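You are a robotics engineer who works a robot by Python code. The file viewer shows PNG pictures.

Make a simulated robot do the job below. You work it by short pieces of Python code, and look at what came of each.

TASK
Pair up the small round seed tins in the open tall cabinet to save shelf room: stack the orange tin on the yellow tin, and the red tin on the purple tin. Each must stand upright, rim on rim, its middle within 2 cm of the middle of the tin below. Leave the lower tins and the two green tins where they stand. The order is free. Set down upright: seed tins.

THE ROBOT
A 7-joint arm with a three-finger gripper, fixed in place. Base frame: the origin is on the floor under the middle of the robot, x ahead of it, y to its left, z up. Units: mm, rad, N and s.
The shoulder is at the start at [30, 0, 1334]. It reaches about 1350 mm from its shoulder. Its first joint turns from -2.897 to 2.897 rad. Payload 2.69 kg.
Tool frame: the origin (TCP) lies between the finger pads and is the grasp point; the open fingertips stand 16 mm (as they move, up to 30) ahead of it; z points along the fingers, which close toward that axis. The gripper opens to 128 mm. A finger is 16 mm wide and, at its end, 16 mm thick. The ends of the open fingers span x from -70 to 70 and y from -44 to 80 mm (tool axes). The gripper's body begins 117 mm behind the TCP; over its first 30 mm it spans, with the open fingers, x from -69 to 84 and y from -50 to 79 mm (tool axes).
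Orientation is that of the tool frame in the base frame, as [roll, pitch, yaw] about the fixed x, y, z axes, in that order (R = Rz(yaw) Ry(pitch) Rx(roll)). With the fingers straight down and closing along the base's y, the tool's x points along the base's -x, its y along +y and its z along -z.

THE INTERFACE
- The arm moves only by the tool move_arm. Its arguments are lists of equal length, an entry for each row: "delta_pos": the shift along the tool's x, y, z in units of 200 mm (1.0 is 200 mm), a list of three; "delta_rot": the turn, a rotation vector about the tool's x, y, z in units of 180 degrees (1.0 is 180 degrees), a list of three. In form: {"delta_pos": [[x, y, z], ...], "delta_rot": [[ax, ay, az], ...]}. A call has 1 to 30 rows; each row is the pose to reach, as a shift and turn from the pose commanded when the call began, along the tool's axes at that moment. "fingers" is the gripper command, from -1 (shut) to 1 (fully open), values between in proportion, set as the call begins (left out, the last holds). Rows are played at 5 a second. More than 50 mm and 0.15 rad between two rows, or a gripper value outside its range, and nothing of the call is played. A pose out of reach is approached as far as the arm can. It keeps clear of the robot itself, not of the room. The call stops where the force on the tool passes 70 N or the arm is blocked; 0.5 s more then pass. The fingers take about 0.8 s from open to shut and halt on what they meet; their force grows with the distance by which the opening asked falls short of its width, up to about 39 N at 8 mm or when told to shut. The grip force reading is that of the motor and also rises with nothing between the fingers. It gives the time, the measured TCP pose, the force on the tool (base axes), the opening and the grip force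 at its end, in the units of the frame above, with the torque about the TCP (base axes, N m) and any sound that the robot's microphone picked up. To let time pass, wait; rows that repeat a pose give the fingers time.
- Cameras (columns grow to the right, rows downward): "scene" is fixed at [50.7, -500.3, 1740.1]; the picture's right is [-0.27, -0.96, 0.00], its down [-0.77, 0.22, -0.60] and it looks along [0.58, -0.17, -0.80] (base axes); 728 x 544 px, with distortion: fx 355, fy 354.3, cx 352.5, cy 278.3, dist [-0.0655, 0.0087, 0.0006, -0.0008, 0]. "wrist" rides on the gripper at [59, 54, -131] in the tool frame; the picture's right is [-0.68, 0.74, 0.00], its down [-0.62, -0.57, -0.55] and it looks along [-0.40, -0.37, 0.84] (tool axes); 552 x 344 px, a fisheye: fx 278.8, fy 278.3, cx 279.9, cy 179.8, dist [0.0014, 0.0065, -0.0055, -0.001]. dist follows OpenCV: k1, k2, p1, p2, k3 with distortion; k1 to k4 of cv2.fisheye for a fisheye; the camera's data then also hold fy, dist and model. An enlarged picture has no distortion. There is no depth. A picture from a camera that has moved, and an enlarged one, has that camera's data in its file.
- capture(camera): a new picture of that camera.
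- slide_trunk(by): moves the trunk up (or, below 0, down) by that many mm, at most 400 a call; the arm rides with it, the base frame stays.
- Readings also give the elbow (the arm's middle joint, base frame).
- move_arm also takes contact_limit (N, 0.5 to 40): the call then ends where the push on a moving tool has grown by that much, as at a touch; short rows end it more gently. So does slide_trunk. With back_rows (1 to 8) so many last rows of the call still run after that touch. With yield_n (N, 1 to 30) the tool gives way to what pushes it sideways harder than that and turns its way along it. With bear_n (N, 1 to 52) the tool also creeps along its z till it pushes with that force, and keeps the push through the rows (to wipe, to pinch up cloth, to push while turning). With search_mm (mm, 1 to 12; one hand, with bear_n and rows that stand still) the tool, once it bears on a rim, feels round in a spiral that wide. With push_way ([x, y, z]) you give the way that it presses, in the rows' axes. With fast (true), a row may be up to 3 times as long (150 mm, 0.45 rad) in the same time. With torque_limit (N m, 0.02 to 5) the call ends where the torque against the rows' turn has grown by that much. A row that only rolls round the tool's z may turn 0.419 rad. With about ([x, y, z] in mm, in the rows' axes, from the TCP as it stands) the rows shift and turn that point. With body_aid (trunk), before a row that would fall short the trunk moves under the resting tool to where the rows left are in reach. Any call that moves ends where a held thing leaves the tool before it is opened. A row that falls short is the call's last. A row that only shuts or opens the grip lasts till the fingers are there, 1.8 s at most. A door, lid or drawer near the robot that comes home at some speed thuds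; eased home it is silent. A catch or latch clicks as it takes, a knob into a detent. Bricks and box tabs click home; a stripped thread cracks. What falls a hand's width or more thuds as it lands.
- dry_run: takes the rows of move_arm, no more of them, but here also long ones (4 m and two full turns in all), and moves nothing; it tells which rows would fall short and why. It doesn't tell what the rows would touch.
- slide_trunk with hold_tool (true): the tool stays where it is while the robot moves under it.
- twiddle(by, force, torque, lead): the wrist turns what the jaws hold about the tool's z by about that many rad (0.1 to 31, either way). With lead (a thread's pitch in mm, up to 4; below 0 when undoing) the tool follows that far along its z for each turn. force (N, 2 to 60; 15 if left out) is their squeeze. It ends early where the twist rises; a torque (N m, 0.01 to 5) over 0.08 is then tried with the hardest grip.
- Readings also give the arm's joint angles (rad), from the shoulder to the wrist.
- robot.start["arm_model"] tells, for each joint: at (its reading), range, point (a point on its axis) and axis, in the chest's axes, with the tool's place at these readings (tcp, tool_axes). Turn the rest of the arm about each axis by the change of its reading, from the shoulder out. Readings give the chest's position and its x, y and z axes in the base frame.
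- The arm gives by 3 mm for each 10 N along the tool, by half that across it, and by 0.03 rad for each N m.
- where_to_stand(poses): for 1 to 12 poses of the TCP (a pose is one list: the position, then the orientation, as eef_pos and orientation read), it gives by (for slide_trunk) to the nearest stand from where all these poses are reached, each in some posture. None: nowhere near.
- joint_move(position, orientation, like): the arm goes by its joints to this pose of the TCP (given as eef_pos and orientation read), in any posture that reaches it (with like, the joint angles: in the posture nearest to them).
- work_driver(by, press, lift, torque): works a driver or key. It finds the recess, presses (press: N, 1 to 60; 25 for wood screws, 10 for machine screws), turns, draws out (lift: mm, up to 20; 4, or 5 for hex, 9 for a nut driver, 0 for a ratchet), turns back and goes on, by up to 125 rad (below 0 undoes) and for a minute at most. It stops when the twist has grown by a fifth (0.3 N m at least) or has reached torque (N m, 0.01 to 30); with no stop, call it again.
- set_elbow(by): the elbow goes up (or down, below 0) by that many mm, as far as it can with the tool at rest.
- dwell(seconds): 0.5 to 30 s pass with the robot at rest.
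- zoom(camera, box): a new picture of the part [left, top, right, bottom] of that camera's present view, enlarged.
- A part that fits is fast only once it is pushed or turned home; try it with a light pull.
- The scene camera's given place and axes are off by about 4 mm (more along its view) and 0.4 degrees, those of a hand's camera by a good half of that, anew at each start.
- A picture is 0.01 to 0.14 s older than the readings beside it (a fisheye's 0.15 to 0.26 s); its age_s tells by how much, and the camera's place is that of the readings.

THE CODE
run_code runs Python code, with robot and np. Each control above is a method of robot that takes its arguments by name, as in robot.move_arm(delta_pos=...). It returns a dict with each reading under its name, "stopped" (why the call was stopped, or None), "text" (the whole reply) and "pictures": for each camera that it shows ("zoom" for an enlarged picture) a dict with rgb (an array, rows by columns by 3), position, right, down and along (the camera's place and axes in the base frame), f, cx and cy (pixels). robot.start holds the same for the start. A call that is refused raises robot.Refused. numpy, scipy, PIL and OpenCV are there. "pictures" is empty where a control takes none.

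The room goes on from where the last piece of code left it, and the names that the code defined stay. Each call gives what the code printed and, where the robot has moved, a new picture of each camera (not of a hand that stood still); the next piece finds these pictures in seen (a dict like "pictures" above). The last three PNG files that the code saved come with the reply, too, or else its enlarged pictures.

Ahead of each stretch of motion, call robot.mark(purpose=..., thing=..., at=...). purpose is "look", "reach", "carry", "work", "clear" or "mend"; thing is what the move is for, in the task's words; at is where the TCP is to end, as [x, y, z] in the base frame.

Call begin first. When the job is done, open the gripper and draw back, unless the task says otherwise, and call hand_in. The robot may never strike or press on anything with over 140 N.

Request:
begin()

```text
The code runs in /workdir/runs/start0.
clock: 0.0
eef_pos: [643.0, -256.9, 1323.4]
orientation: [3.141, 0.001, 3.141]
force: [-0.2, 0.3, 0.2]
moment: [0.04, -0.03, 0.02]
gripper_width: 128.3
finger_force: 0.0
joint angles: [0.398, 0.093, 0.436, 1.573, 0.0, 1.038, -0.396]
elbow: [217.0, -78.8, 1822.1]
trunk travel left (down, up): [-281.0, 69.0]
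chest position: [-0.2, -0.9, 1333.4]
chest axes: [[1.0, -0.0004, -0.0001], [0.0004, 1.0, 0.0], [0.0001, 0.0, 1.0]]
at 0 s; pictures: scene, wrist
```

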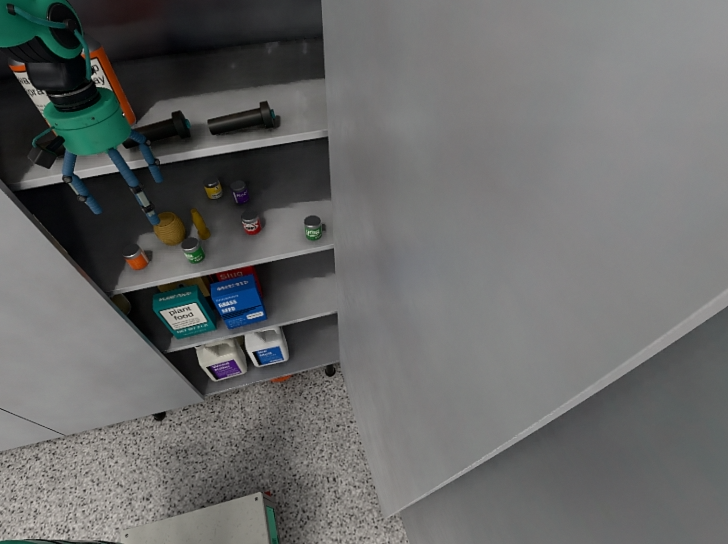

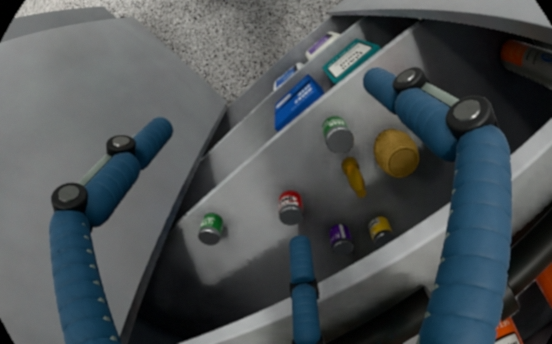

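```python
print(robot.start.keys())
print(robot.start["arm_model"])
for k,v in robot.start['pictures'].items():
    print(k,{a:b for a,b in v.items() if a!='rgb'})
z=robot.zoom(camera="scene",box=[100,150,350,300])
print({a:b for a,b in z['pictures']['zoom'].items() if a!='rgb'}, z['pictures']['zoom']['rgb'].shape)
z2=robot.zoom(camera="wrist",box=[180,90,440,270])
print({a:b for a,b in z2['pictures']['zoom'].items() if a!='rgb'}, z2['pictures']['zoom']['rgb'].shape)
print(z2['text'])
```

```text
dict_keys(['stopped', 'text', 'clock', 'eef_pos', 'orientation', 'force', 'moment', 'gripper_width', 'finger_force', 'joint angles', 'elbow', 'trunk travel left (down, up)', 'chest position', 'chest axes', 'pictures', 'arm_model'])
{'at': [0.39741, 0.0925, 0.43686, 1.57324, 0.0, 1.03882, -0.39706], 'range': [[-2.86234, 2.86234], [-1.46608, 2.05949], [-0.45379, 1.65806], [0.03491, 2.56563], [-2.86234, 2.86234], [-2.00713, 2.00713], [-3.00197, 3.00197]], 'point': [[29.9, 0.0, -177.7], [29.9, 0.0, 0.3], [53.4, -9.8, 274.7], [217.5, -78.7, 489.9], [367.9, -141.9, 446.1], [642.9, -257.3, 270.6], [642.9, -257.3, 200.6]], 'axis': [[0.0001, 0.0, -1.0], [0.387, 0.9221, 0.0], [0.387, 0.9221, 0.0], [0.387, 0.9221, 0.0], [0.7947, -0.3336, -0.5071], [0.387, 0.9221, 0.0], [0.0001, -0.0001, -1.0]], 'slides': [False, False, False, False, False, False, False], 'tcp': [642.9, -257.3, -9.4], 'tool_axes': [[-1.0, 0.0004, -0.0001], [0.0004, 1.0, -0.0001], [0.0001, -0.0001, -1.0]]}
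scene {'position': array([  50.7, -500.3, 1740.1]), 'right': array([-0.2745, -0.9616,  0.    ]), 'down': array([-0.7657,  0.2186, -0.6049]), 'along': array([ 0.5817, -0.166 , -0.7963]), 'f': 355.0, 'cx': 352.5, 'cy': 278.3, 'fy': 354.3, 'dist': array([-0.0655,  0.0087,  0.0006, -0.0008,  0.    ]), 'model': 'radial', 'age_s': 0.031}
wrist {'position': array([ 583.5, -203.1, 1454. ]), 'right': array([0.6773, 0.7357, 0.0015]), 'down': array([ 0.6145, -0.5669,  0.5486]), 'along': array([ 0.4045, -0.3706, -0.836 ]), 'f': 278.8, 'cx': 279.9, 'cy': 179.8, 'fy': 278.3, 'dist': array([ 0.0014,  0.0065, -0.0055, -0.001 ]), 'model': 'fisheye', 'age_s': 0.192}
{'position': array([  50.7, -500.3, 1740.1]), 'right': array([-0.2745, -0.9616,  0.    ]), 'down': array([-0.7657,  0.2186, -0.6049]), 'along': array([ 0.5817, -0.166 , -0.7963]), 'f': 992.3, 'cx': 734.9, 'cy': 427.5, 'age_s': 0.031} (543, 728, 3)
{'position': array([ 583.5, -203.1, 1454. ]), 'right': array([0.6773, 0.7357, 0.0015]), 'down': array([ 0.6145, -0.5669,  0.5486]), 'along': array([ 0.4045, -0.3706, -0.836 ]), 'f': 519.5, 'cx': 201.8, 'cy': 275.3, 'age_s': 0.192} (552, 552, 3)
1.86 times; it has an f, cx and cy of its own
at 0 s; pictures: 002_zoom.png, 003_zoom.png
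```

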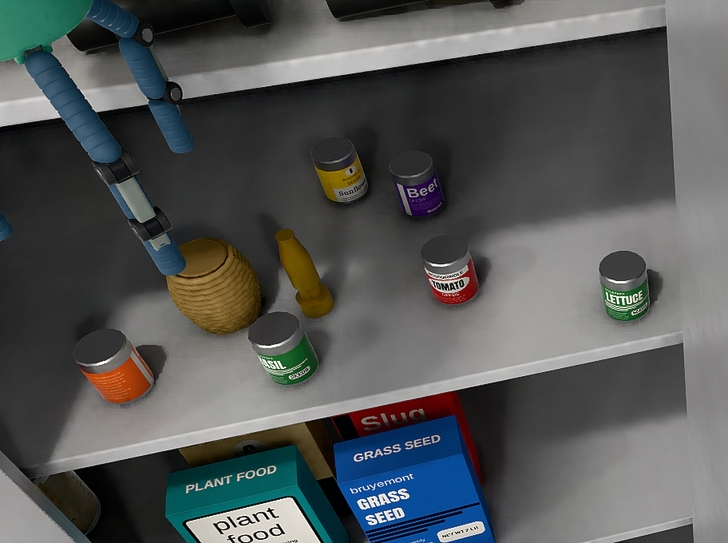

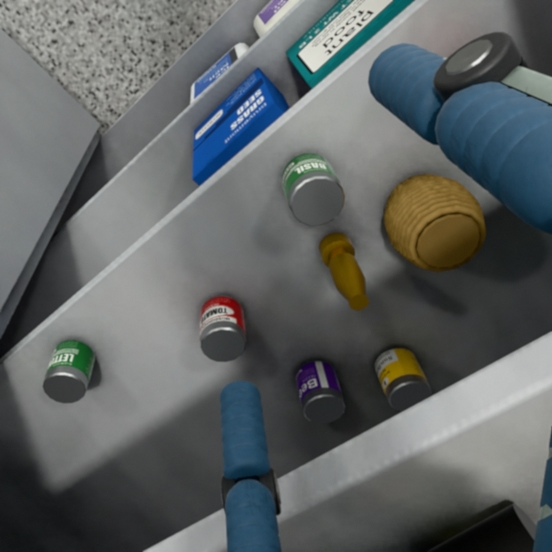

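```python
import cv2
from PIL import Image
from scipy.spatial.transform import Rotation as Rot
ZS=z['pictures']['zoom']; ZW=z2['pictures']['zoom']
S0=robot.start['pictures']['scene']; W0=robot.start['pictures']['wrist']
def ray(c,u,v):
    fy=c.get('fy',c['f'])
    K=np.array([[c['f'],0,c['cx']],[0,fy,c['cy']],[0,0,1.]])
    p=np.array([[[u,v]]],float)
    if c.get('model')=='fisheye':
        x,y=cv2.fisheye.undistortPoints(p,K,np.array(c['dist']))[0,0]
    elif c.get('model')=='radial':
        x,y=cv2.undistortPoints(p,K,np.array(c['dist']))[0,0]
    else:
        x,y=(u-c['cx'])/c['f'],(v-c['cy'])/fy
    d=np.array(c['right'])*x+np.array(c['down'])*y+np.array(c['along'])
    return np.array(c['position'],float),d/np.linalg.norm(d)
def proj(c,P):
    P=np.atleast_2d(np.array(P,float))-c['position']
    Q=np.stack([P@c['right'],P@c['down'],P@c['along']],1)
    fy=c.get('fy',c['f'])
    K=np.array([[c['f'],0,c['cx']],[0,fy,c['cy']],[0,0,1.]])
    if c.get('model')=='fisheye':
        return cv2.fisheye.projectPoints(Q[None],np.zeros(3),np.zeros(3),K,np.array(c['dist']))[0][0]
    d=np.array(c['dist']) if c.get('model')=='radial' else np.zeros(5)
    return cv2.projectPoints(Q,np.zeros(3),np.zeros(3),K,d)[0][:,0]
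def tri(rs):
    A=np.zeros((3,3));b=np.zeros(3)
    for o,d in rs:
        M=np.eye(3)-np.outer(d,d);A+=M;b+=M@o
    p=np.linalg.solve(A,b)
    return p,[round(float(np.linalg.norm(np.cross(p-o,d))),1) for o,d in rs]
def onz(c,u,v,zz):
    o,d=ray(c,u,v);return o+d*(zz-o[2])/d[2]
def onx(c,u,v,xx):
    o,d=ray(c,u,v);return o+d*(xx-o[0])/d[0]
np.set_printoptions(precision=1,suppress=True)
pts={'yellow':((333,151),(409,396)),'purple':((411,164),(324,409)),'red':((445,250),(223,344)),'lettuce':((623,266),(65,387)),'basil':((274,329),(317,201)),'dib':((284,234),(359,303)),'twine':((201,257),(448,241))}
for k,(a,b) in pts.items():
    print(k,tri([ray(ZS,*a),ray(ZW,*b)]))
zs={}
for k,box in {'yp':[195,168,259,216],'red':[222,200,282,245],'or':[108,235,168,280]}.items():
    zs[k]=robot.zoom(camera='scene',box=box)['pictures']['zoom']
```

```text
yellow (array([1048.4, -321.7, 1050.2]), [1.0, 1.0])
purple (array([1003.4, -402.8, 1048.8]), [1.0, 1.0])
red (array([ 856.6, -424.2, 1046.8]), [0.7, 0.7])
lettuce (array([ 787. , -593.6, 1044.2]), [0.9, 0.9])
basil (array([ 789.1, -258. , 1049.1]), [1.4, 1.4])
dib (array([ 870.8, -282.4, 1091.4]), [1.3, 1.3])
twine (array([ 886.1, -196.1, 1068.6]), [0.3, 0.3])
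at 0 s; pictures: 004_zoom.png, 005_zoom.png, 006_zoom.png
```

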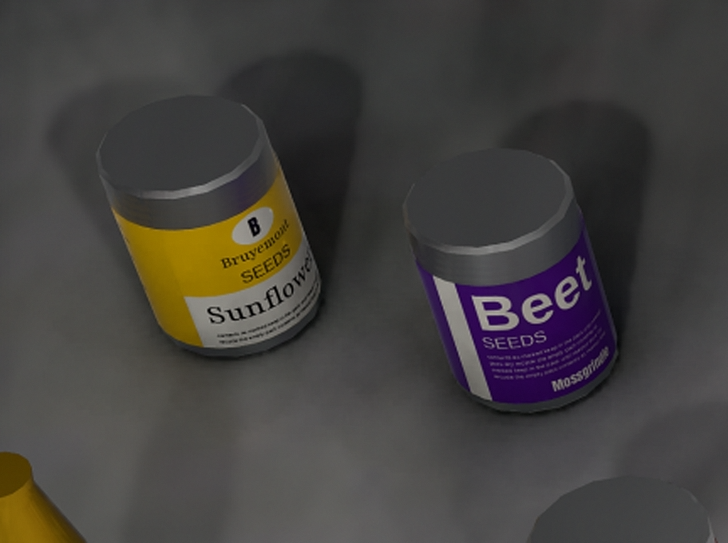

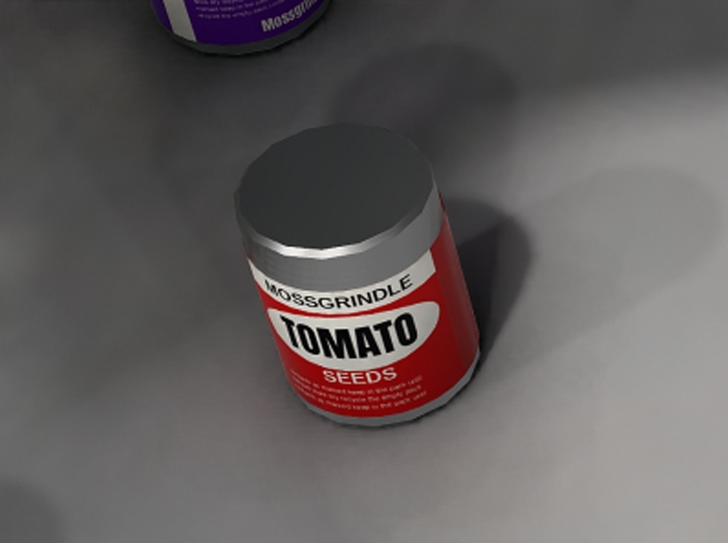

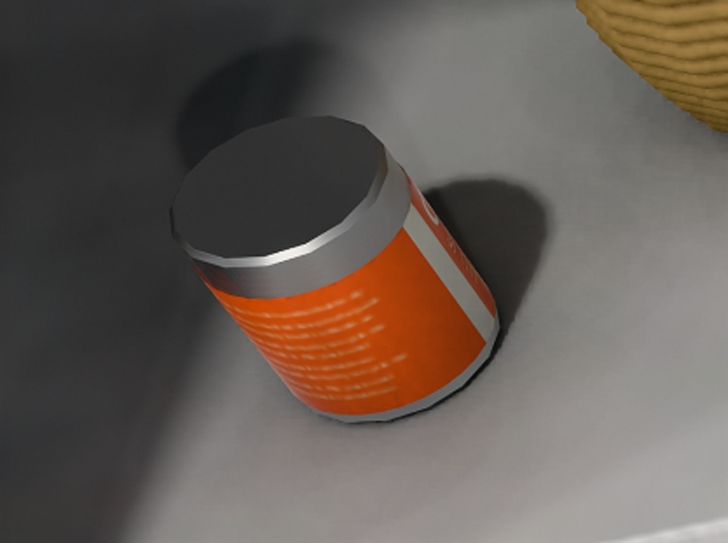

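```python
from scipy.optimize import least_squares
def fitcirc(c,pp,zz):
    P=np.array([onz(c,u,v,zz)[:2] for u,v in pp])
    r=least_squares(lambda q:np.linalg.norm(P-q[:2],axis=1)-q[2],[*P.mean(0),25])
    return r.x,np.abs(r.fun).max()
tops={'yellow':('yp',[(97,155),(112,124),(150,100),(190,95),(230,100),(258,118),(266,140),(250,174),(200,198),(150,201),(112,188)],[(175,345),(200,355),(235,358),(280,346),(310,322),(322,300)]),
'purple':('yp',[(403,210),(417,178),(455,154),(495,148),(540,155),(568,180),(574,200),(555,230),(510,250),(460,256),(418,240)],[(475,400),(500,411),(535,413),(575,400),(605,378),(617,355)]),
'red':('red',[(234,200),(247,166),(285,135),(340,123),(390,130),(428,155),(440,190),(420,228),(370,255),(310,259),(258,241)],[(305,408),(335,423),(380,428),(425,416),(462,390),(479,360)]),
'orange':('or',[(170,215),(185,178),(225,143),(280,120),(330,115),(370,130),(390,160),(374,203),(320,250),(260,267),(195,257)],[(320,415),(355,422),(400,418),(440,402),(475,375),(498,335)])}
for k,(c,tp,bt) in tops.items():
    q,e=fitcirc(zs[c],tp,1047)
    r=least_squares(lambda h:[np.linalg.norm(onz(zs[c],u,v,h[0])[:2]-q[:2])-q[2]+1 for u,v in bt],[990])
    print(k,q,e,r.x,r.fun)
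# lines from two views
def plane(c,a,b):
    o,d1=ray(c,*a);_,d2=ray(c,*b);n=np.cross(d1,d2);n/=np.linalg.norm(n);return n,n@o
def line2(p1,p2,ys=(-600,-400,-200,-100)):
    out=[]
    for y in ys:
        out.append(np.linalg.solve(np.array([p1[0],p2[0],[0,1,0]]),[p1[1],p2[1],y]))
    return np.array(out)
print('shelf front top', line2(plane(ZS,(30,468),(680,332)),plane(ZW,(5,358),(415,3))))
print('upper shelf front low', line2(plane(ZS,(0,127),(665,27)),plane(ZW,(145,550),(551,333))))
Z3=robot.zoom(camera='scene',box=[0,60,360,330])['pictures']['zoom']
Z4=robot.zoom(camera='wrist',box=[150,120,552,344])['pictures']['zoom']
Z5=robot.zoom(camera='wrist',box=[330,0,552,180])['pictures']['zoom']
```

```text
yellow [1052.6 -319.8   24.4] 1.7619574631667945 [990.] [ 0.2 -0.1  0.2  0.2 -0.5 -0.2]
purple [1004.1 -402.1   24. ] 1.0630796208990105 [989.7] [ 0.1  0.4  0.5 -0.5 -0.5 -0.1]
red [ 854.4 -424.1   24.3] 1.1489604360896521 [990.3] [ 1.4  0.7  0.4 -0.4 -0.9 -0.9]
orange [810.8 -99.8  23.8] 0.5712718402576549 [989.6] [ 0.9  0.1  0.1 -0.  -0.2 -0.3]
shelf front top [[ 737.1 -600.   984.6]
 [ 735.3 -400.   986.4]
 [ 733.5 -200.   988.2]
 [ 732.6 -100.   989.1]]
upper shelf front low [[ 747.2 -600.  1317.8]
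 [ 741.6 -400.  1322.2]
 [ 736.1 -200.  1326.7]
 [ 733.4 -100.  1328.9]]
at 0 s; pictures: 007_zoom.png, 008_zoom.png, 009_zoom.png
```

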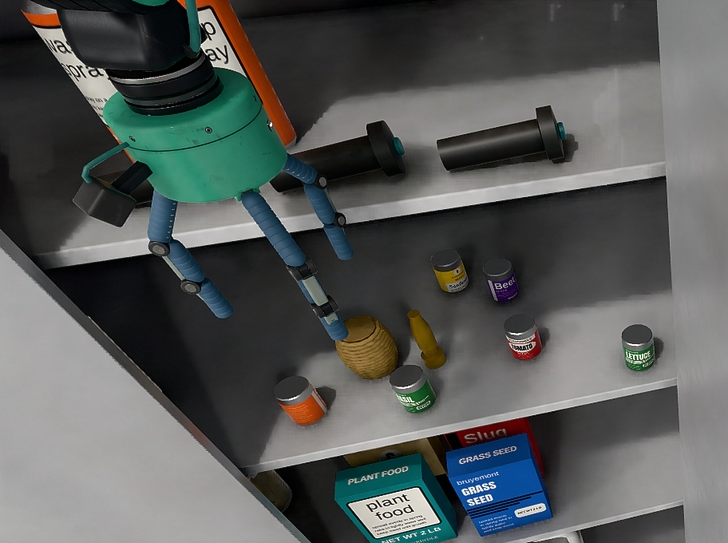

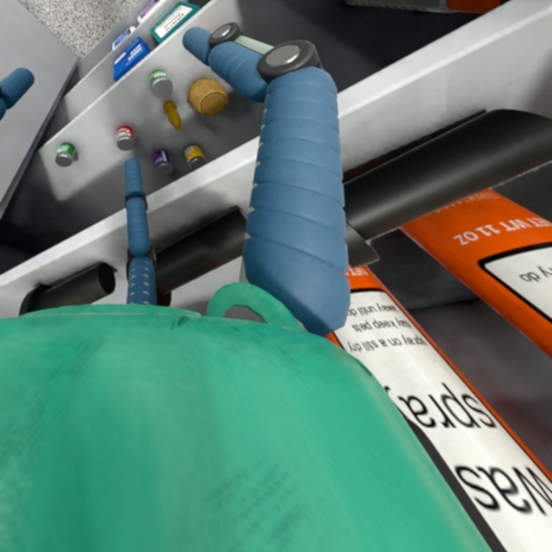

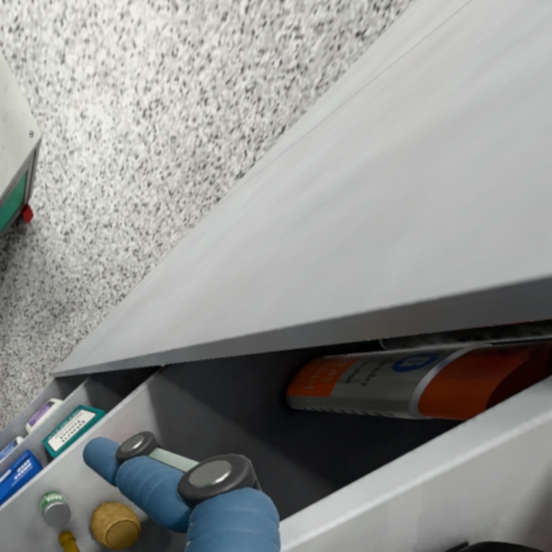

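```python
def linez(p1,p2,zs_=(600,1000,1300)):
    return np.array([np.linalg.solve(np.array([p1[0],p2[0],[0,0,1]]),[p1[1],p2[1],y]) for y in zs_])
print('left door back edge',linez(plane(Z3,(0,232),(300,531)),plane(Z5,(162,366),(551,321))))
print('left door front edge',linez(plane(Z3,(0,252),(288,543)),plane(Z5,(160,353),(551,277))))
for p in [(0,232),(100,335),(245,474)]: print(onx(Z3,*p,730))
for p in [(162,366),(551,321)]: print(onx(Z5,*p,730))
for p in [(0,252),(288,543)]: print(onx(Z3,*p,712))
for p in [(160,353),(551,277)]: print(onx(Z5,*p,712))
print('right',onz(Z3,677,379,988),onz(Z3,666,178,1322), onz(ZW,3,358,988))
# right door
for p in [(385,517),(340,365),(728,290)]:
    print(p,[onz(S0,*p,h) for h in (100,150,1000,1500)])
Image.fromarray(S0['rgb']).resize((1456,1088),Image.LANCZOS).save('s.png')
Z6=robot.zoom(camera='scene',box=[140,195,230,270])['pictures']['zoom']
Image.fromarray(Z6['rgb']).save('z6.png')
Z7=robot.zoom(camera='scene',box=[0,0,220,230])['pictures']['zoom']
Image.fromarray(Z7['rgb']).save('z7.png')
```

```text
left door back edge [[ 739.1   -5.   600. ]
 [ 732.3  -10.4 1000. ]
 [ 727.2  -14.4 1300. ]]
left door front edge [[ 742.8   32.8  600. ]
 [ 725.     8.5 1000. ]
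 [ 711.6   -9.8 1300. ]]
[ 730.   -12.5 1375.2]
[ 730.    -9.6 1246.6]
[730.  -14.4 979.8]
[730.  -13.6 988.9]
[ 730.   -10.7 1305.2]
[ 712.   -11.4 1366.2]
[712.    4.2 820.3]
[712.  -11.3 993.7]
[ 712.    -9.1 1302. ]
right [ 731.2 -639.2  988. ] [ 736.2 -641.7 1322. ] [ 734.7 -664.8  988. ]
(385, 517) [array([  83.7, -642.5,  100. ]), array([  82.7, -638.2,  150. ]), array([  65.6, -564.5, 1000. ]), array([  55.5, -521.1, 1500. ])]
(340, 365) [array([ 750.9, -636.4,  100. ]), array([ 729.5, -632.2,  150. ]), array([ 366.7, -561.7, 1000. ]), array([ 153.2, -520.2, 1500. ])]
(728, 290) [array([  535.8, -3020.7,   100. ]), array([  521. , -2943.9,   150. ]), array([  269.6, -1637.6,  1000. ]), array([ 121.7, -869.3, 1500. ])]
at 0 s; pictures: s.png, z6.png, z7.png
```

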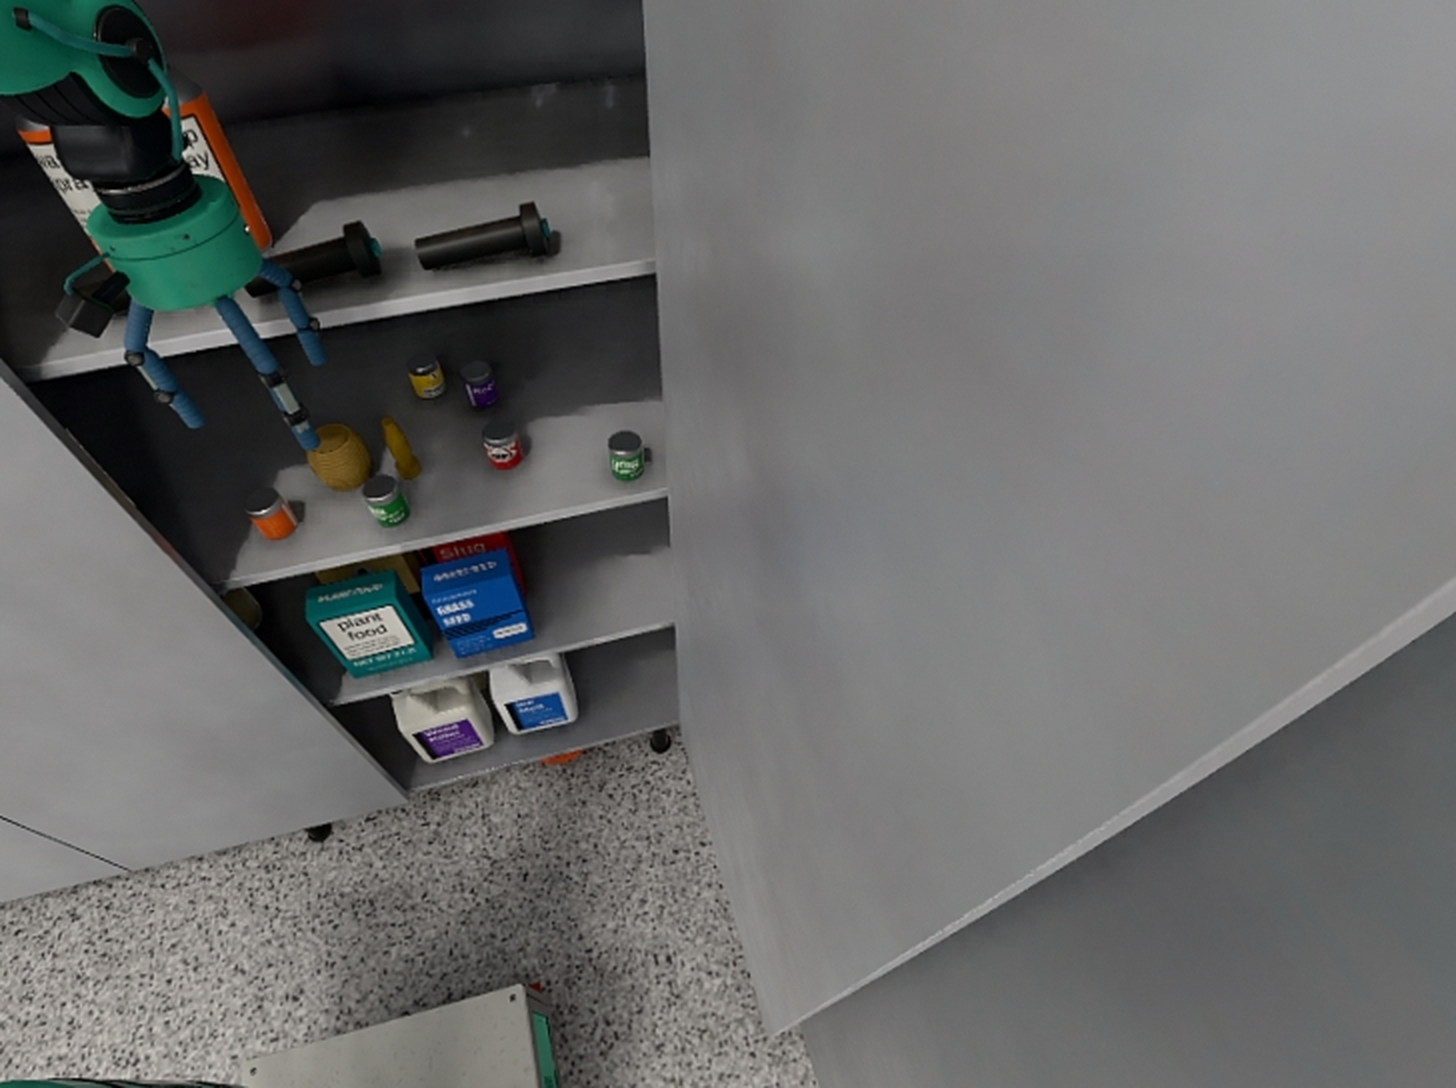

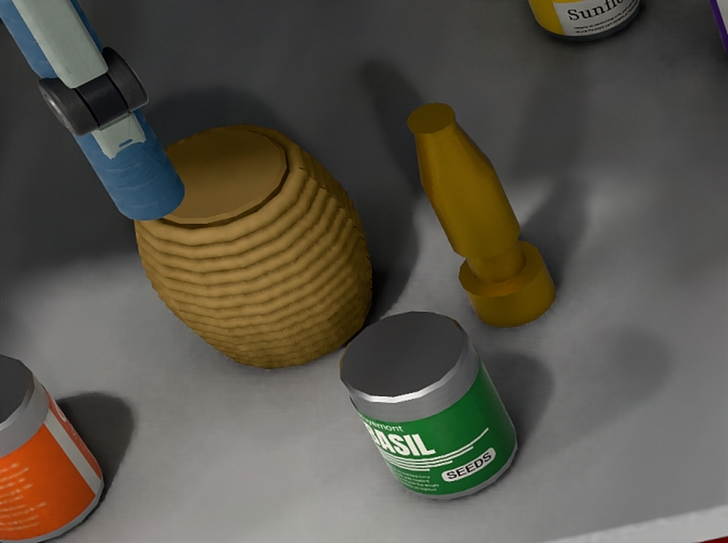

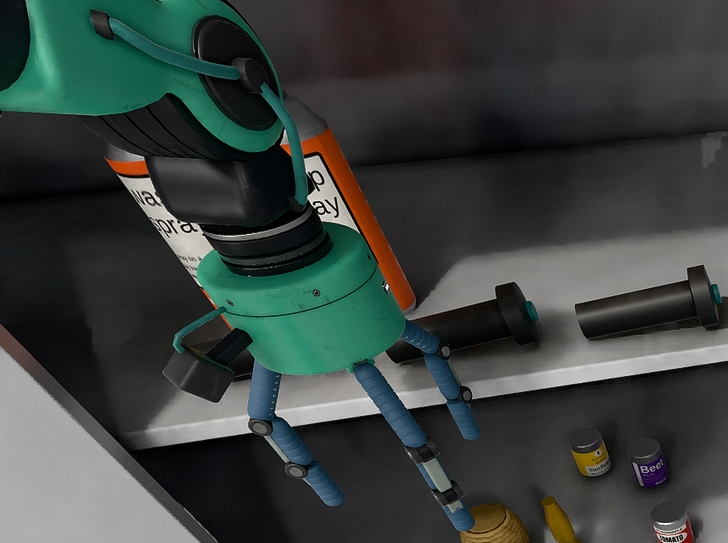

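```python
st=robot.start
def RofO(o): return Rot.from_euler('xyz',o).as_matrix()
R0=RofO(st['orientation']);P0=np.array(st['eef_pos'])
def onplane(c,u,v,p,n):
    o,d=ray(c,u,v);return o+d*((p-o)@n)/(d@n)
def fing(c,ang,pp):
    e=R0@np.array([np.cos(ang),np.sin(ang),0]);n=np.cross(e,R0[:,2])
    for p in pp:
        q=onplane(c,*p,P0,n)-P0;print('  r,z',round(q@e,1),round(q@R0[:,2],1))
print('wrist +y');fing(W0,np.pi/2,[(480,135),(415,97),(372,76),(465,340)])
print('wrist x');fing(W0,-np.pi/6,[(72,215),(125,160),(165,122)])
print('scene +y');fing(Z7,np.pi/2,[(266,372),(267,422),(303,465),(335,502)])
print('scene far');fing(Z7,np.pi*7/6,[(410,328),(436,352),(458,396),(472,438)])
def overlay(c,segs,name,sc=1):
    im=cv2.resize(np.ascontiguousarray(c['rgb']),None,fx=sc,fy=sc,interpolation=cv2.INTER_CUBIC)
    for P in segs:
        uv=(proj(c,P)+.5)*sc-.5
        cv2.polylines(im,[np.round(uv*16).astype(np.int32)],False,(255,0,255),1,cv2.LINE_AA,4)
    Image.fromarray(im).save(name)
def circ(p,n,r):
    n=np.array(n,float);n/=np.linalg.norm(n);a=np.cross(n,[0.3,0.5,0.81]);a/=np.linalg.norm(a);b=np.cross(n,a)
    t=np.linspace(0,2*np.pi,40)[:,None];return np.array(p)+r*(np.cos(t)*a+np.sin(t)*b)
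ax=np.array([0.387,0.9221,0]);Wp=P0+[0,0,280];fa=np.array([0.7947,-0.3336,-0.5071])
overlay(Z7,[circ(P0+[0,0,117],[0,0,1],50),circ(P0+[0,0,175],[0,0,1],50),circ(Wp,ax,55),circ(Wp-45*ax,ax,45),circ(Wp-100*fa,fa,50)],'o.png',1.5)
```

```text
wrist +y
  r,z 80.2 -66.8
  r,z 76.8 -23.8
  r,z 72.5 27.7
  r,z 48.0 -114.7
wrist x
  r,z 80.7 -68.8
  r,z 77.6 -26.6
  r,z 74.9 22.7
scene +y
  r,z 58.1 -105.4
  r,z 80.7 -66.7
  r,z 79.3 -25.0
  r,z 77.2 15.1
scene far
  r,z 61.9 -96.1
  r,z 74.1 -68.0
  r,z 73.1 -26.2
  r,z 64.7 12.6
at 0 s; pictures: o.png
```

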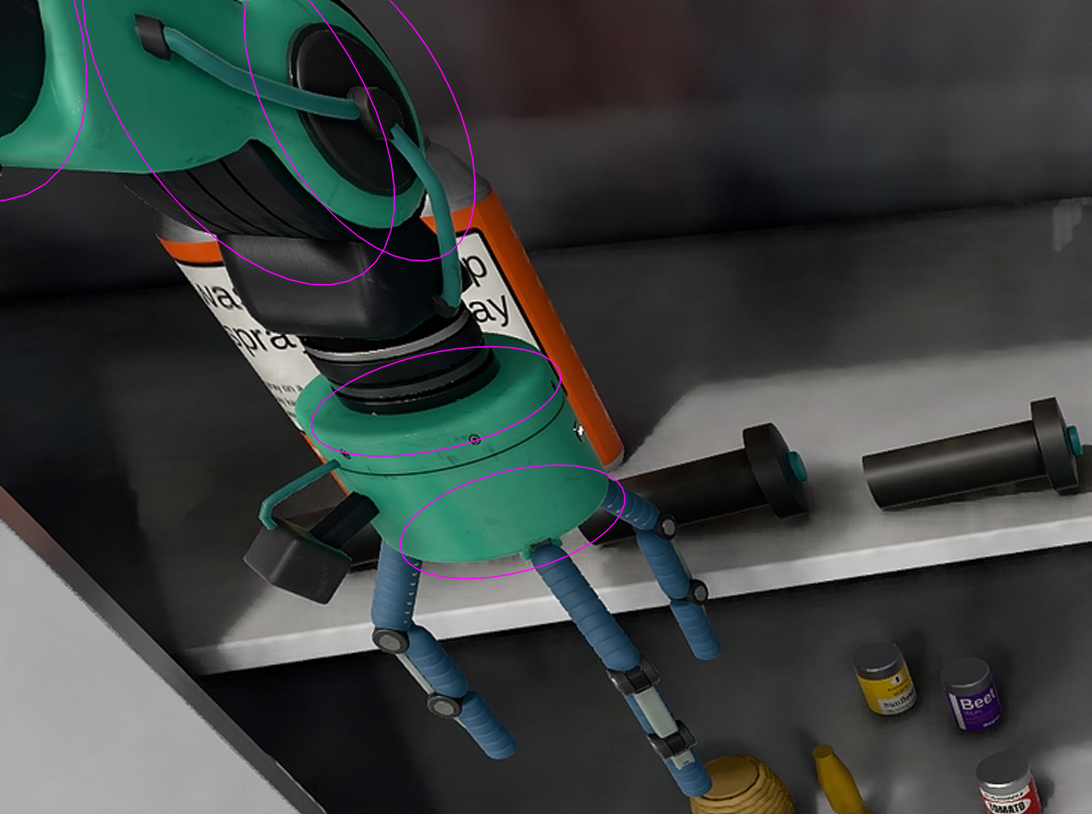

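```python
AM=st['arm_model'];q0=np.array(AM['at']);RG=np.array(AM['range'])
def fk(q,cz):
    R=np.eye(3);t=np.zeros(3);pts=[];axs=[]
    for i in range(7):
        p=np.array(AM['point'][i]);a=np.array(AM['axis'][i]);a=a/np.linalg.norm(a)
        pts.append(R@p+t);axs.append(R@a)
        Ri=Rot.from_rotvec(a*(q[i]-q0[i])).as_matrix()
        t=t+R@(p-Ri@p);R=R@Ri
    off=np.array([0,0,cz])
    return R@np.array(AM['tcp'])+t+off,R@np.array(AM['tool_axes']).T,np.array(pts)+off,np.array(axs)
def ik(P,R,q,cz):
    q=q.copy()
    for _ in range(60):
        p,r,pts,axs=fk(q,cz)
        e=np.r_[(P-p)/300,Rot.from_matrix(R@r.T).as_rotvec()]
        if np.linalg.norm(e)<1e-4:break
        J=np.r_[np.cross(axs,p-pts).T/300,axs.T]
        q=np.clip(q+J.T@np.linalg.solve(J@J.T+1e-3*np.eye(6),e),RG[:,0],RG[:,1])
    return q,np.linalg.norm(e)
def Rside(tilt,yaw,roll=0):
    f,s=np.radians([tilt,yaw])
    zt=np.array([np.cos(f)*np.cos(s),np.cos(f)*np.sin(s),-np.sin(f)]);xt=np.array([-np.sin(s),np.cos(s),0])
    return np.stack([xt,np.cross(zt,xt),zt],1)@Rot.from_euler('z',roll,degrees=True).as_matrix()
from scipy.spatial.transform import Slerp
np.set_printoptions(precision=2,suppress=True,linewidth=160)
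for cz in (1083,):
  for roll in (0,120):
    print('cz',cz,'roll',roll, 'cam',Rside(20,0,roll)@[59,54,-131])
    way=[(P0+[0,0,cz-1333],R0),((690,-120,1085),Rside(20,10,roll)),((811,-100,1047),Rside(20,10,roll)),((811,-110,1145),Rside(20,10,roll)),((1050,-321,1120),Rside(20,0,roll)),((1050,-321,1104),Rside(20,0,roll)),((740,-424,1150),Rside(20,0,roll)),((854,-424,1047),Rside(20,0,roll)),((1004,-402,1104),Rside(20,0,roll))]
    q=q0.copy()
    for (a,Ra),(b,Rb) in zip(way,way[1:]):
        sl=Slerp([0,1],Rot.from_matrix([Ra,Rb]));m=9
        for t in np.linspace(0,1,40):
            q,e=ik(np.array(a)*(1-t)+np.array(b)*t,sl(t).as_matrix(),q,cz);m=min(m,abs(q[5]))
        _,_,pts,_=fk(q,cz)
        print(b,q,round(e,3),round(m,2),'elbow',pts[3].round(),'wrist',pts[5].round())
```

```text
cz 1083 roll 0 cam [-104.63   59.     95.55]
(690, -120, 1085) [ 0.39 -0.45  1.03  1.85  2.21  0.68 -0.98] 0.0 0.67 elbow [  93.  -26. 1537.] wrist [ 431. -166. 1181.]
(811, -100, 1047) [ 0.27 -0.23  1.08  1.57  2.37  0.62 -1.06] 0.0 0.62 elbow [ 199.  -47. 1498.] wrist [ 552. -146. 1143.]
(811, -110, 1145) [ 0.29 -0.26  0.92  1.63  2.18  0.54 -0.85] 0.0 0.54 elbow [ 156.  -37. 1541.] wrist [ 552. -156. 1241.]
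(1050, -321, 1120) [ 0.4   0.39  0.63  1.1   1.98  0.41 -0.59] 0.0 0.41 elbow [ 366. -142. 1443.] wrist [ 787. -321. 1216.]
(1050, -321, 1104) [ 0.4   0.4   0.66  1.08  2.02  0.42 -0.62] 0.0 0.41 elbow [ 369. -144. 1434.] wrist [ 787. -321. 1200.]
(740, -424, 1150) [ 0.76 -0.06  0.78  1.55  1.83  0.73 -0.66] 0.0 0.42 elbow [ 173. -135. 1537.] wrist [ 477. -424. 1246.]
(854, -424, 1047) [ 0.65  0.17  0.84  1.32  2.02  0.68 -0.81] 0.0 0.68 elbow [ 273. -184. 1463.] wrist [ 591. -424. 1143.]
(1004, -402, 1104) [ 0.51  0.4   0.64  1.12  1.91  0.51 -0.57] 0.0 0.51 elbow [ 349. -180. 1440.] wrist [ 741. -402. 1200.]
cz 1083 roll 120 cam [-114.86  -76.27   67.45]
(690, -120, 1085) [ 0.39 -0.96  1.66  1.46 -1.28 -0.55 -1.6 ] 0.0 0.02 elbow [  15.    6. 1424.] wrist [ 431. -166. 1181.]
(811, -100, 1047) [ 0.27 -0.61  1.66  1.15 -1.06 -0.48 -1.77] 0.0 0.48 elbow [ 131.  -28. 1407.] wrist [ 552. -146. 1143.]
(811, -110, 1145) [ 0.29 -0.58  1.43  1.26 -1.26 -0.46 -1.56] 0.0 0.46 elbow [ 111.  -24. 1462.] wrist [ 552. -156. 1241.]
(1050, -321, 1120) [ 0.4   0.24  1.03  0.74 -1.42 -0.38 -1.36] 0.0 0.38 elbow [ 345. -134. 1390.] wrist [ 787. -321. 1216.]
(1050, -321, 1104) [ 0.4   0.24  1.06  0.72 -1.39 -0.38 -1.39] 0.0 0.38 elbow [ 347. -134. 1380.] wrist [ 787. -321. 1200.]
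(740, -424, 1150) [ 0.76 -0.34  1.29  1.17 -1.48 -0.71 -1.48] 0.0 0.38 elbow [ 143. -108. 1469.] wrist [ 477. -424. 1246.]
(854, -424, 1047) [ 0.65 -0.06  1.34  0.9  -1.32 -0.63 -1.61] 0.0 0.63 elbow [ 237. -156. 1396.] wrist [ 591. -424. 1143.]
(1004, -402, 1104) [ 0.51  0.23  1.05  0.75 -1.45 -0.48 -1.38] 0.0 0.48 elbow [ 327. -168. 1386.] wrist [ 741. -402. 1200.]
at 0 s; pictures: none, as the robot has not moved
```

```python
from scipy.interpolate import CubicSpline, PchipInterpolator
OB={'yellow':(1050,-321,24,1048),'purple':(1004,-402,24,1048),'red':(855,-424,24,1048),'lettuce':(787,-594,24,1048),'basil':(789,-258,24,1048),'orange':(811,-100,24,1048),'nozzle':(871,-282,13,1092),'twine':(886,-196,43,1070)}
BX={'shelf':([733,-660,970],[1300,600,990]),'upper':([733,-660,1322],[1300,600,1345]),'ldoor':([710,-12,100],[732,600,2000]),'right':([80,-680,100],[1300,-638,2000])}
def hand_spheres(op,held=False):
    r=op/2+8;S=[]
    tip=16 if op>120 else 29
    for a in np.radians([90,-30,210]):
        e=np.array([np.cos(a),np.sin(a),0])
        for zz in np.linspace(tip-8,tip-85,10):S.append([*(e*(r+(3 if zz<tip-35 else 0))+[0,0,zz]),9])
        for t in np.linspace(0,1,5):S.append([*(e*((r+3)*(1-t)+42*t)+[0,0,(tip-85)*(1-t)-120*t]),10])
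    for zz in (-122,-150,-180):
        for a in np.linspace(0,2*np.pi,24,endpoint=False):S.append([50*np.cos(a),50*np.sin(a),zz,7])
    S+=[[65,60,-140,25],[0,0,-225,45],[0,0,-280,62]]
    return np.array(S)
def clearance(poses,op,skip=(),extra=None):
    S=hand_spheres(op)
    if extra is not None:S=np.r_[S,extra]
    out={}
    for p,R in poses:
        X=S[:,:3]@R.T+p
        for k,(x,y,r,h) in OB.items():
            if k in skip:continue
            a=np.hypot(X[:,0]-x,X[:,1]-y)-r;b=X[:,2]-h
            d=np.hypot(np.maximum(a,0),np.maximum(b,0))+np.minimum(np.maximum(a,b),0)-S[:,3]
            out[k]=min(out.get(k,999),round(d.min()))
        for k,(lo,hi) in BX.items():
            d=np.linalg.norm(np.maximum(np.maximum(lo-X,X-hi),0),axis=1)-S[:,3]
            out[k]=min(out.get(k,999),round(d.min()))
    return out
def ease(n,acc=0.25):
    t=np.linspace(0,1,1001);v=np.minimum(np.minimum(t,1-t)/acc,1);s=np.cumsum(v);s=(s-s[0])/(s[-1]-s[0])
    return np.interp(np.arange(1,n+1)/n,t,s)
def bez(ctrl,Ra,Rb,n,rot_end=1.0):
    from scipy.interpolate import BSpline
    C=np.array(ctrl,float);k=min(3,len(C)-1)
    kn=np.r_[[0]*k,np.linspace(0,1,len(C)-k+1),[1]*k]
    u=np.linspace(0,1,500);X=BSpline(kn,C,k)(u);L=np.r_[0,np.cumsum(np.linalg.norm(np.diff(X,axis=0),axis=1))]
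    sl=Slerp([0,1],Rot.from_matrix([Ra,Rb]))
    return [(np.array([np.interp(s*L[-1],L,X[:,i]) for i in range(3)]),sl(min(1,s/rot_end)).as_matrix()) for s in ease(n)]
last=st
def cur(): return np.array(last['eef_pos'],float),RofO(last['orientation'])
def rows(poses,base=None):
    p,R=base or cur()
    return dict(delta_pos=[(R.T@(a-p)/200).tolist() for a,_ in poses],delta_rot=[(Rot.from_matrix(R.T@b).as_rotvec()/np.pi).tolist() for _,b in poses])
def go(poses,op=None,**kw):
    global last
    if op is not None:kw['fingers']=op/64-1
    last=robot.move_arm(**rows(poses),**kw);print(last['text']);return last
def tcp_for(xy,base_z,R,h=38): return np.array([xy[0],xy[1],base_z+h])+18.5*R[:,1]-8*R[:,2]
RO=Rside(18,10)
GO=tcp_for((811,-100),990,RO);PRE=GO-85*RO[:,2]
print(GO,PRE)
print(clearance([(P0+[0,0,-d],R0) for d in range(0,271,10)],128))
Pa=P0+[0,0,-270]
path=bez([Pa,Pa+[-10,50,20],PRE-70*RO[:,2],PRE],R0,RO,22,0.9)
print(clearance(path,128),clearance(path,90))
q=q0.copy()
for p,R in path:
    q,e=ik(p,R,q,1063);print(p.round(),q,round(e,3))
print([round(np.linalg.norm(Rot.from_matrix(a[1].T@b[1]).as_rotvec()),3) for a,b in zip(path,path[1:])])
print(robot.dry_run(**rows(path,(Pa,R0)))['text'])
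```

```text
[ 809.14 -100.33 1048.07] [ 729.53 -114.37 1074.33]
{'yellow': 312, 'purple': 284, 'red': 166, 'lettuce': 279, 'basil': 58, 'orange': 155, 'nozzle': 142, 'twine': 152, 'shelf': 53, 'upper': 15, 'ldoor': 173, 'right': 319}
{'yellow': 312, 'purple': 284, 'red': 167, 'lettuce': 279, 'basil': 58, 'orange': 73, 'nozzle': 142, 'twine': 98, 'shelf': 39, 'upper': 30, 'ldoor': 33, 'right': 297} {'yellow': 309, 'purple': 302, 'red': 183, 'lettuce': 292, 'basil': 70, 'orange': 52, 'nozzle': 152, 'twine': 90, 'shelf': 44, 'upper': 30, 'ldoor': 46, 'right': 297}
[ 643. -256. 1054.] [ 0.4   0.09  0.44  1.58  0.01  1.04 -0.4 ] 0.0
[ 642. -253. 1055.] [ 0.41  0.08  0.44  1.58  0.04  1.03 -0.4 ] 0.0
[ 642. -248. 1057.] [ 0.42  0.07  0.44  1.6   0.09  1.01 -0.39] 0.0
[ 641. -241. 1059.] [ 0.43  0.05  0.45  1.61  0.15  0.99 -0.39] 0.0
[ 641. -233. 1062.] [ 0.45  0.02  0.46  1.64  0.24  0.97 -0.39] 0.0
[ 642. -222. 1066.] [ 0.47 -0.01  0.47  1.67  0.35  0.93 -0.4 ] 0.0
[ 644. -211. 1069.] [ 0.48 -0.04  0.48  1.7   0.46  0.9  -0.41] 0.0
[ 646. -201. 1072.] [ 0.5  -0.07  0.5   1.73  0.59  0.86 -0.43] 0.0
[ 650. -190. 1075.] [ 0.51 -0.1   0.53  1.76  0.72  0.82 -0.45] 0.0
[ 654. -180. 1078.] [ 0.51 -0.13  0.55  1.79  0.86  0.79 -0.49] 0.0
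[ 659. -170. 1080.] [ 0.52 -0.17  0.59  1.82  1.01  0.76 -0.53] 0.0
[ 665. -160. 1081.] [ 0.51 -0.2   0.63  1.84  1.17  0.73 -0.58] 0.0
[ 671. -151. 1083.] [ 0.5  -0.24  0.68  1.86  1.34  0.7  -0.65] 0.0
[ 679. -142. 1083.] [ 0.49 -0.28  0.74  1.86  1.53  0.69 -0.72] 0.0
[ 687. -134. 1083.] [ 0.46 -0.32  0.81  1.86  1.72  0.68 -0.79] 0.0
[ 696. -128. 1082.] [ 0.43 -0.36  0.89  1.85  1.92  0.68 -0.87] 0.0
[ 706. -122. 1081.] [ 0.4  -0.4   0.97  1.83  2.12  0.68 -0.95] 0.0
[ 714. -119. 1079.] [ 0.37 -0.41  1.02  1.81  2.26  0.69 -1.  ] 0.0
[ 721. -116. 1077.] [ 0.36 -0.4   1.02  1.8   2.27  0.69 -1.01] 0.0
[ 726. -115. 1076.] [ 0.36 -0.4   1.02  1.79  2.28  0.69 -1.01] 0.0
[ 729. -115. 1075.] [ 0.35 -0.39  1.03  1.78  2.28  0.68 -1.02] 0.0
[ 730. -114. 1074.] [ 0.35 -0.39  1.03  1.78  2.28  0.68 -1.02] 0.0
[np.float64(0.033), np.float64(0.055), np.float64(0.078), np.float64(0.1), np.float64(0.119), np.float64(0.121), np.float64(0.121), np.float64(0.121), np.float64(0.121), np.float64(0.121), np.float64(0.121), np.float64(0.121), np.float64(0.121), np.float64(0.121), np.float64(0.121), np.float64(0.119), np.float64(0.074), np.float64(0.0), np.float64(0.0), np.float64(0.0), np.float64(0.0)]
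every row is in reach
at 0 s; pictures: scene, wrist
```

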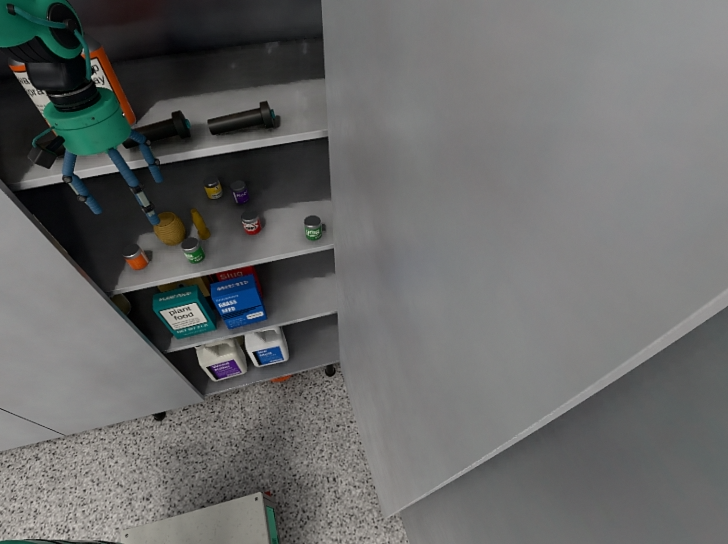

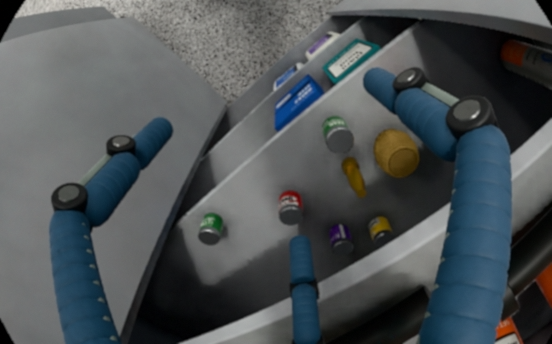

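```python
robot.mark(purpose="reach",thing="orange tin",at=GO.tolist())
last=robot.slide_trunk(by=-270);print(last['text'])
assert not last['stopped']
Pa,Ra=cur()
path=bez([Pa,Pa+[-10,50,20],PRE-70*RO[:,2],PRE],Ra,RO,20,0.97)
go(path,op=90)
```

```text
clock: 4.0
eef_pos: [643.0, -258.6, 1055.0]
orientation: [3.141, 0.001, 3.141]
force: [-0.7, 1.0, 0.2]
moment: [-0.02, 0.01, -0.01]
gripper_width: 128.3
finger_force: 0.0
joint angles: [0.396, 0.086, 0.452, 1.564, 0.0, 1.04, -0.396]
elbow: [217.7, -79.6, 1553.7]
trunk travel left (down, up): [-11.0, 339.0]
chest position: [0.4, -0.3, 1064.8]
chest axes: [[1.0, -0.0004, -0.0002], [0.0004, 1.0, 0.0], [0.0002, 0.0, 1.0]]
clock: 8.3
eef_pos: [729.3, -113.9, 1073.2]
orientation: [1.886, 0.001, 1.743]
force: [0.8, 0.5, 0.2]
moment: [0.0, -0.03, -0.05]
gripper_width: 90.0
finger_force: 0.0
joint angles: [0.349, -0.408, 1.061, 1.761, 2.286, 0.677, -1.016]
elbow: [116.0, -31.5, 1509.5]
joints allow a turn about the tool's z of: [4.189, -2.269]
trunk travel left (down, up): [-11.0, 339.0]
chest position: [0.6, -0.1, 1064.9]
chest axes: [[1.0, -0.0003, -0.0001], [0.0003, 1.0, 0.0], [0.0001, 0.0, 1.0]]
at 8 s; pictures: scene, wrist
```

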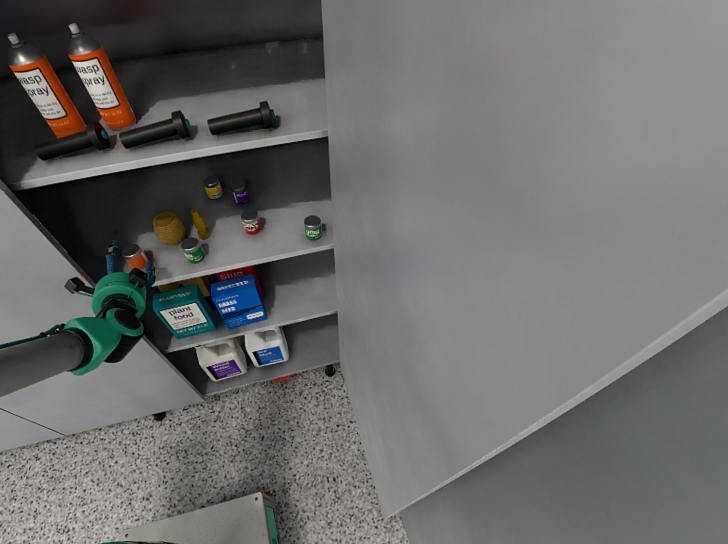

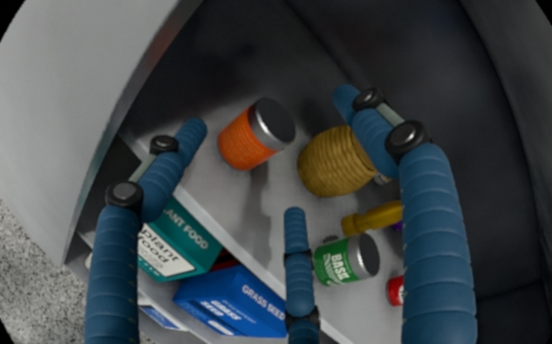

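```python
W1=seen['wrist']
ZA=robot.zoom(camera='wrist',box=[170,70,390,300])['pictures']['zoom']
def tinl(x,y,z0=990,h=57.5,r=24): return [circ([x,y,z0],[0,0,1],r),circ([x,y,z0+h],[0,0,1],r)]
def fingl(op):
    p,R=cur();r=op/2+8
    return [np.array([[r*np.cos(a),r*np.sin(a),zz] for zz in (-10,25)])@R.T+p for a in np.radians([90,-30,210])]
overlay(ZA,tinl(811,-100)+tinl(789,-258)+fingl(90),'o.png',2)
ZB=robot.zoom(camera='scene',box=[50,220,200,340])['pictures']['zoom']
overlay(ZB,tinl(811,-100)+tinl(789,-258)+fingl(90),'o2.png',1.5)
```

```text
at 8 s; pictures: o.png, o2.png
```

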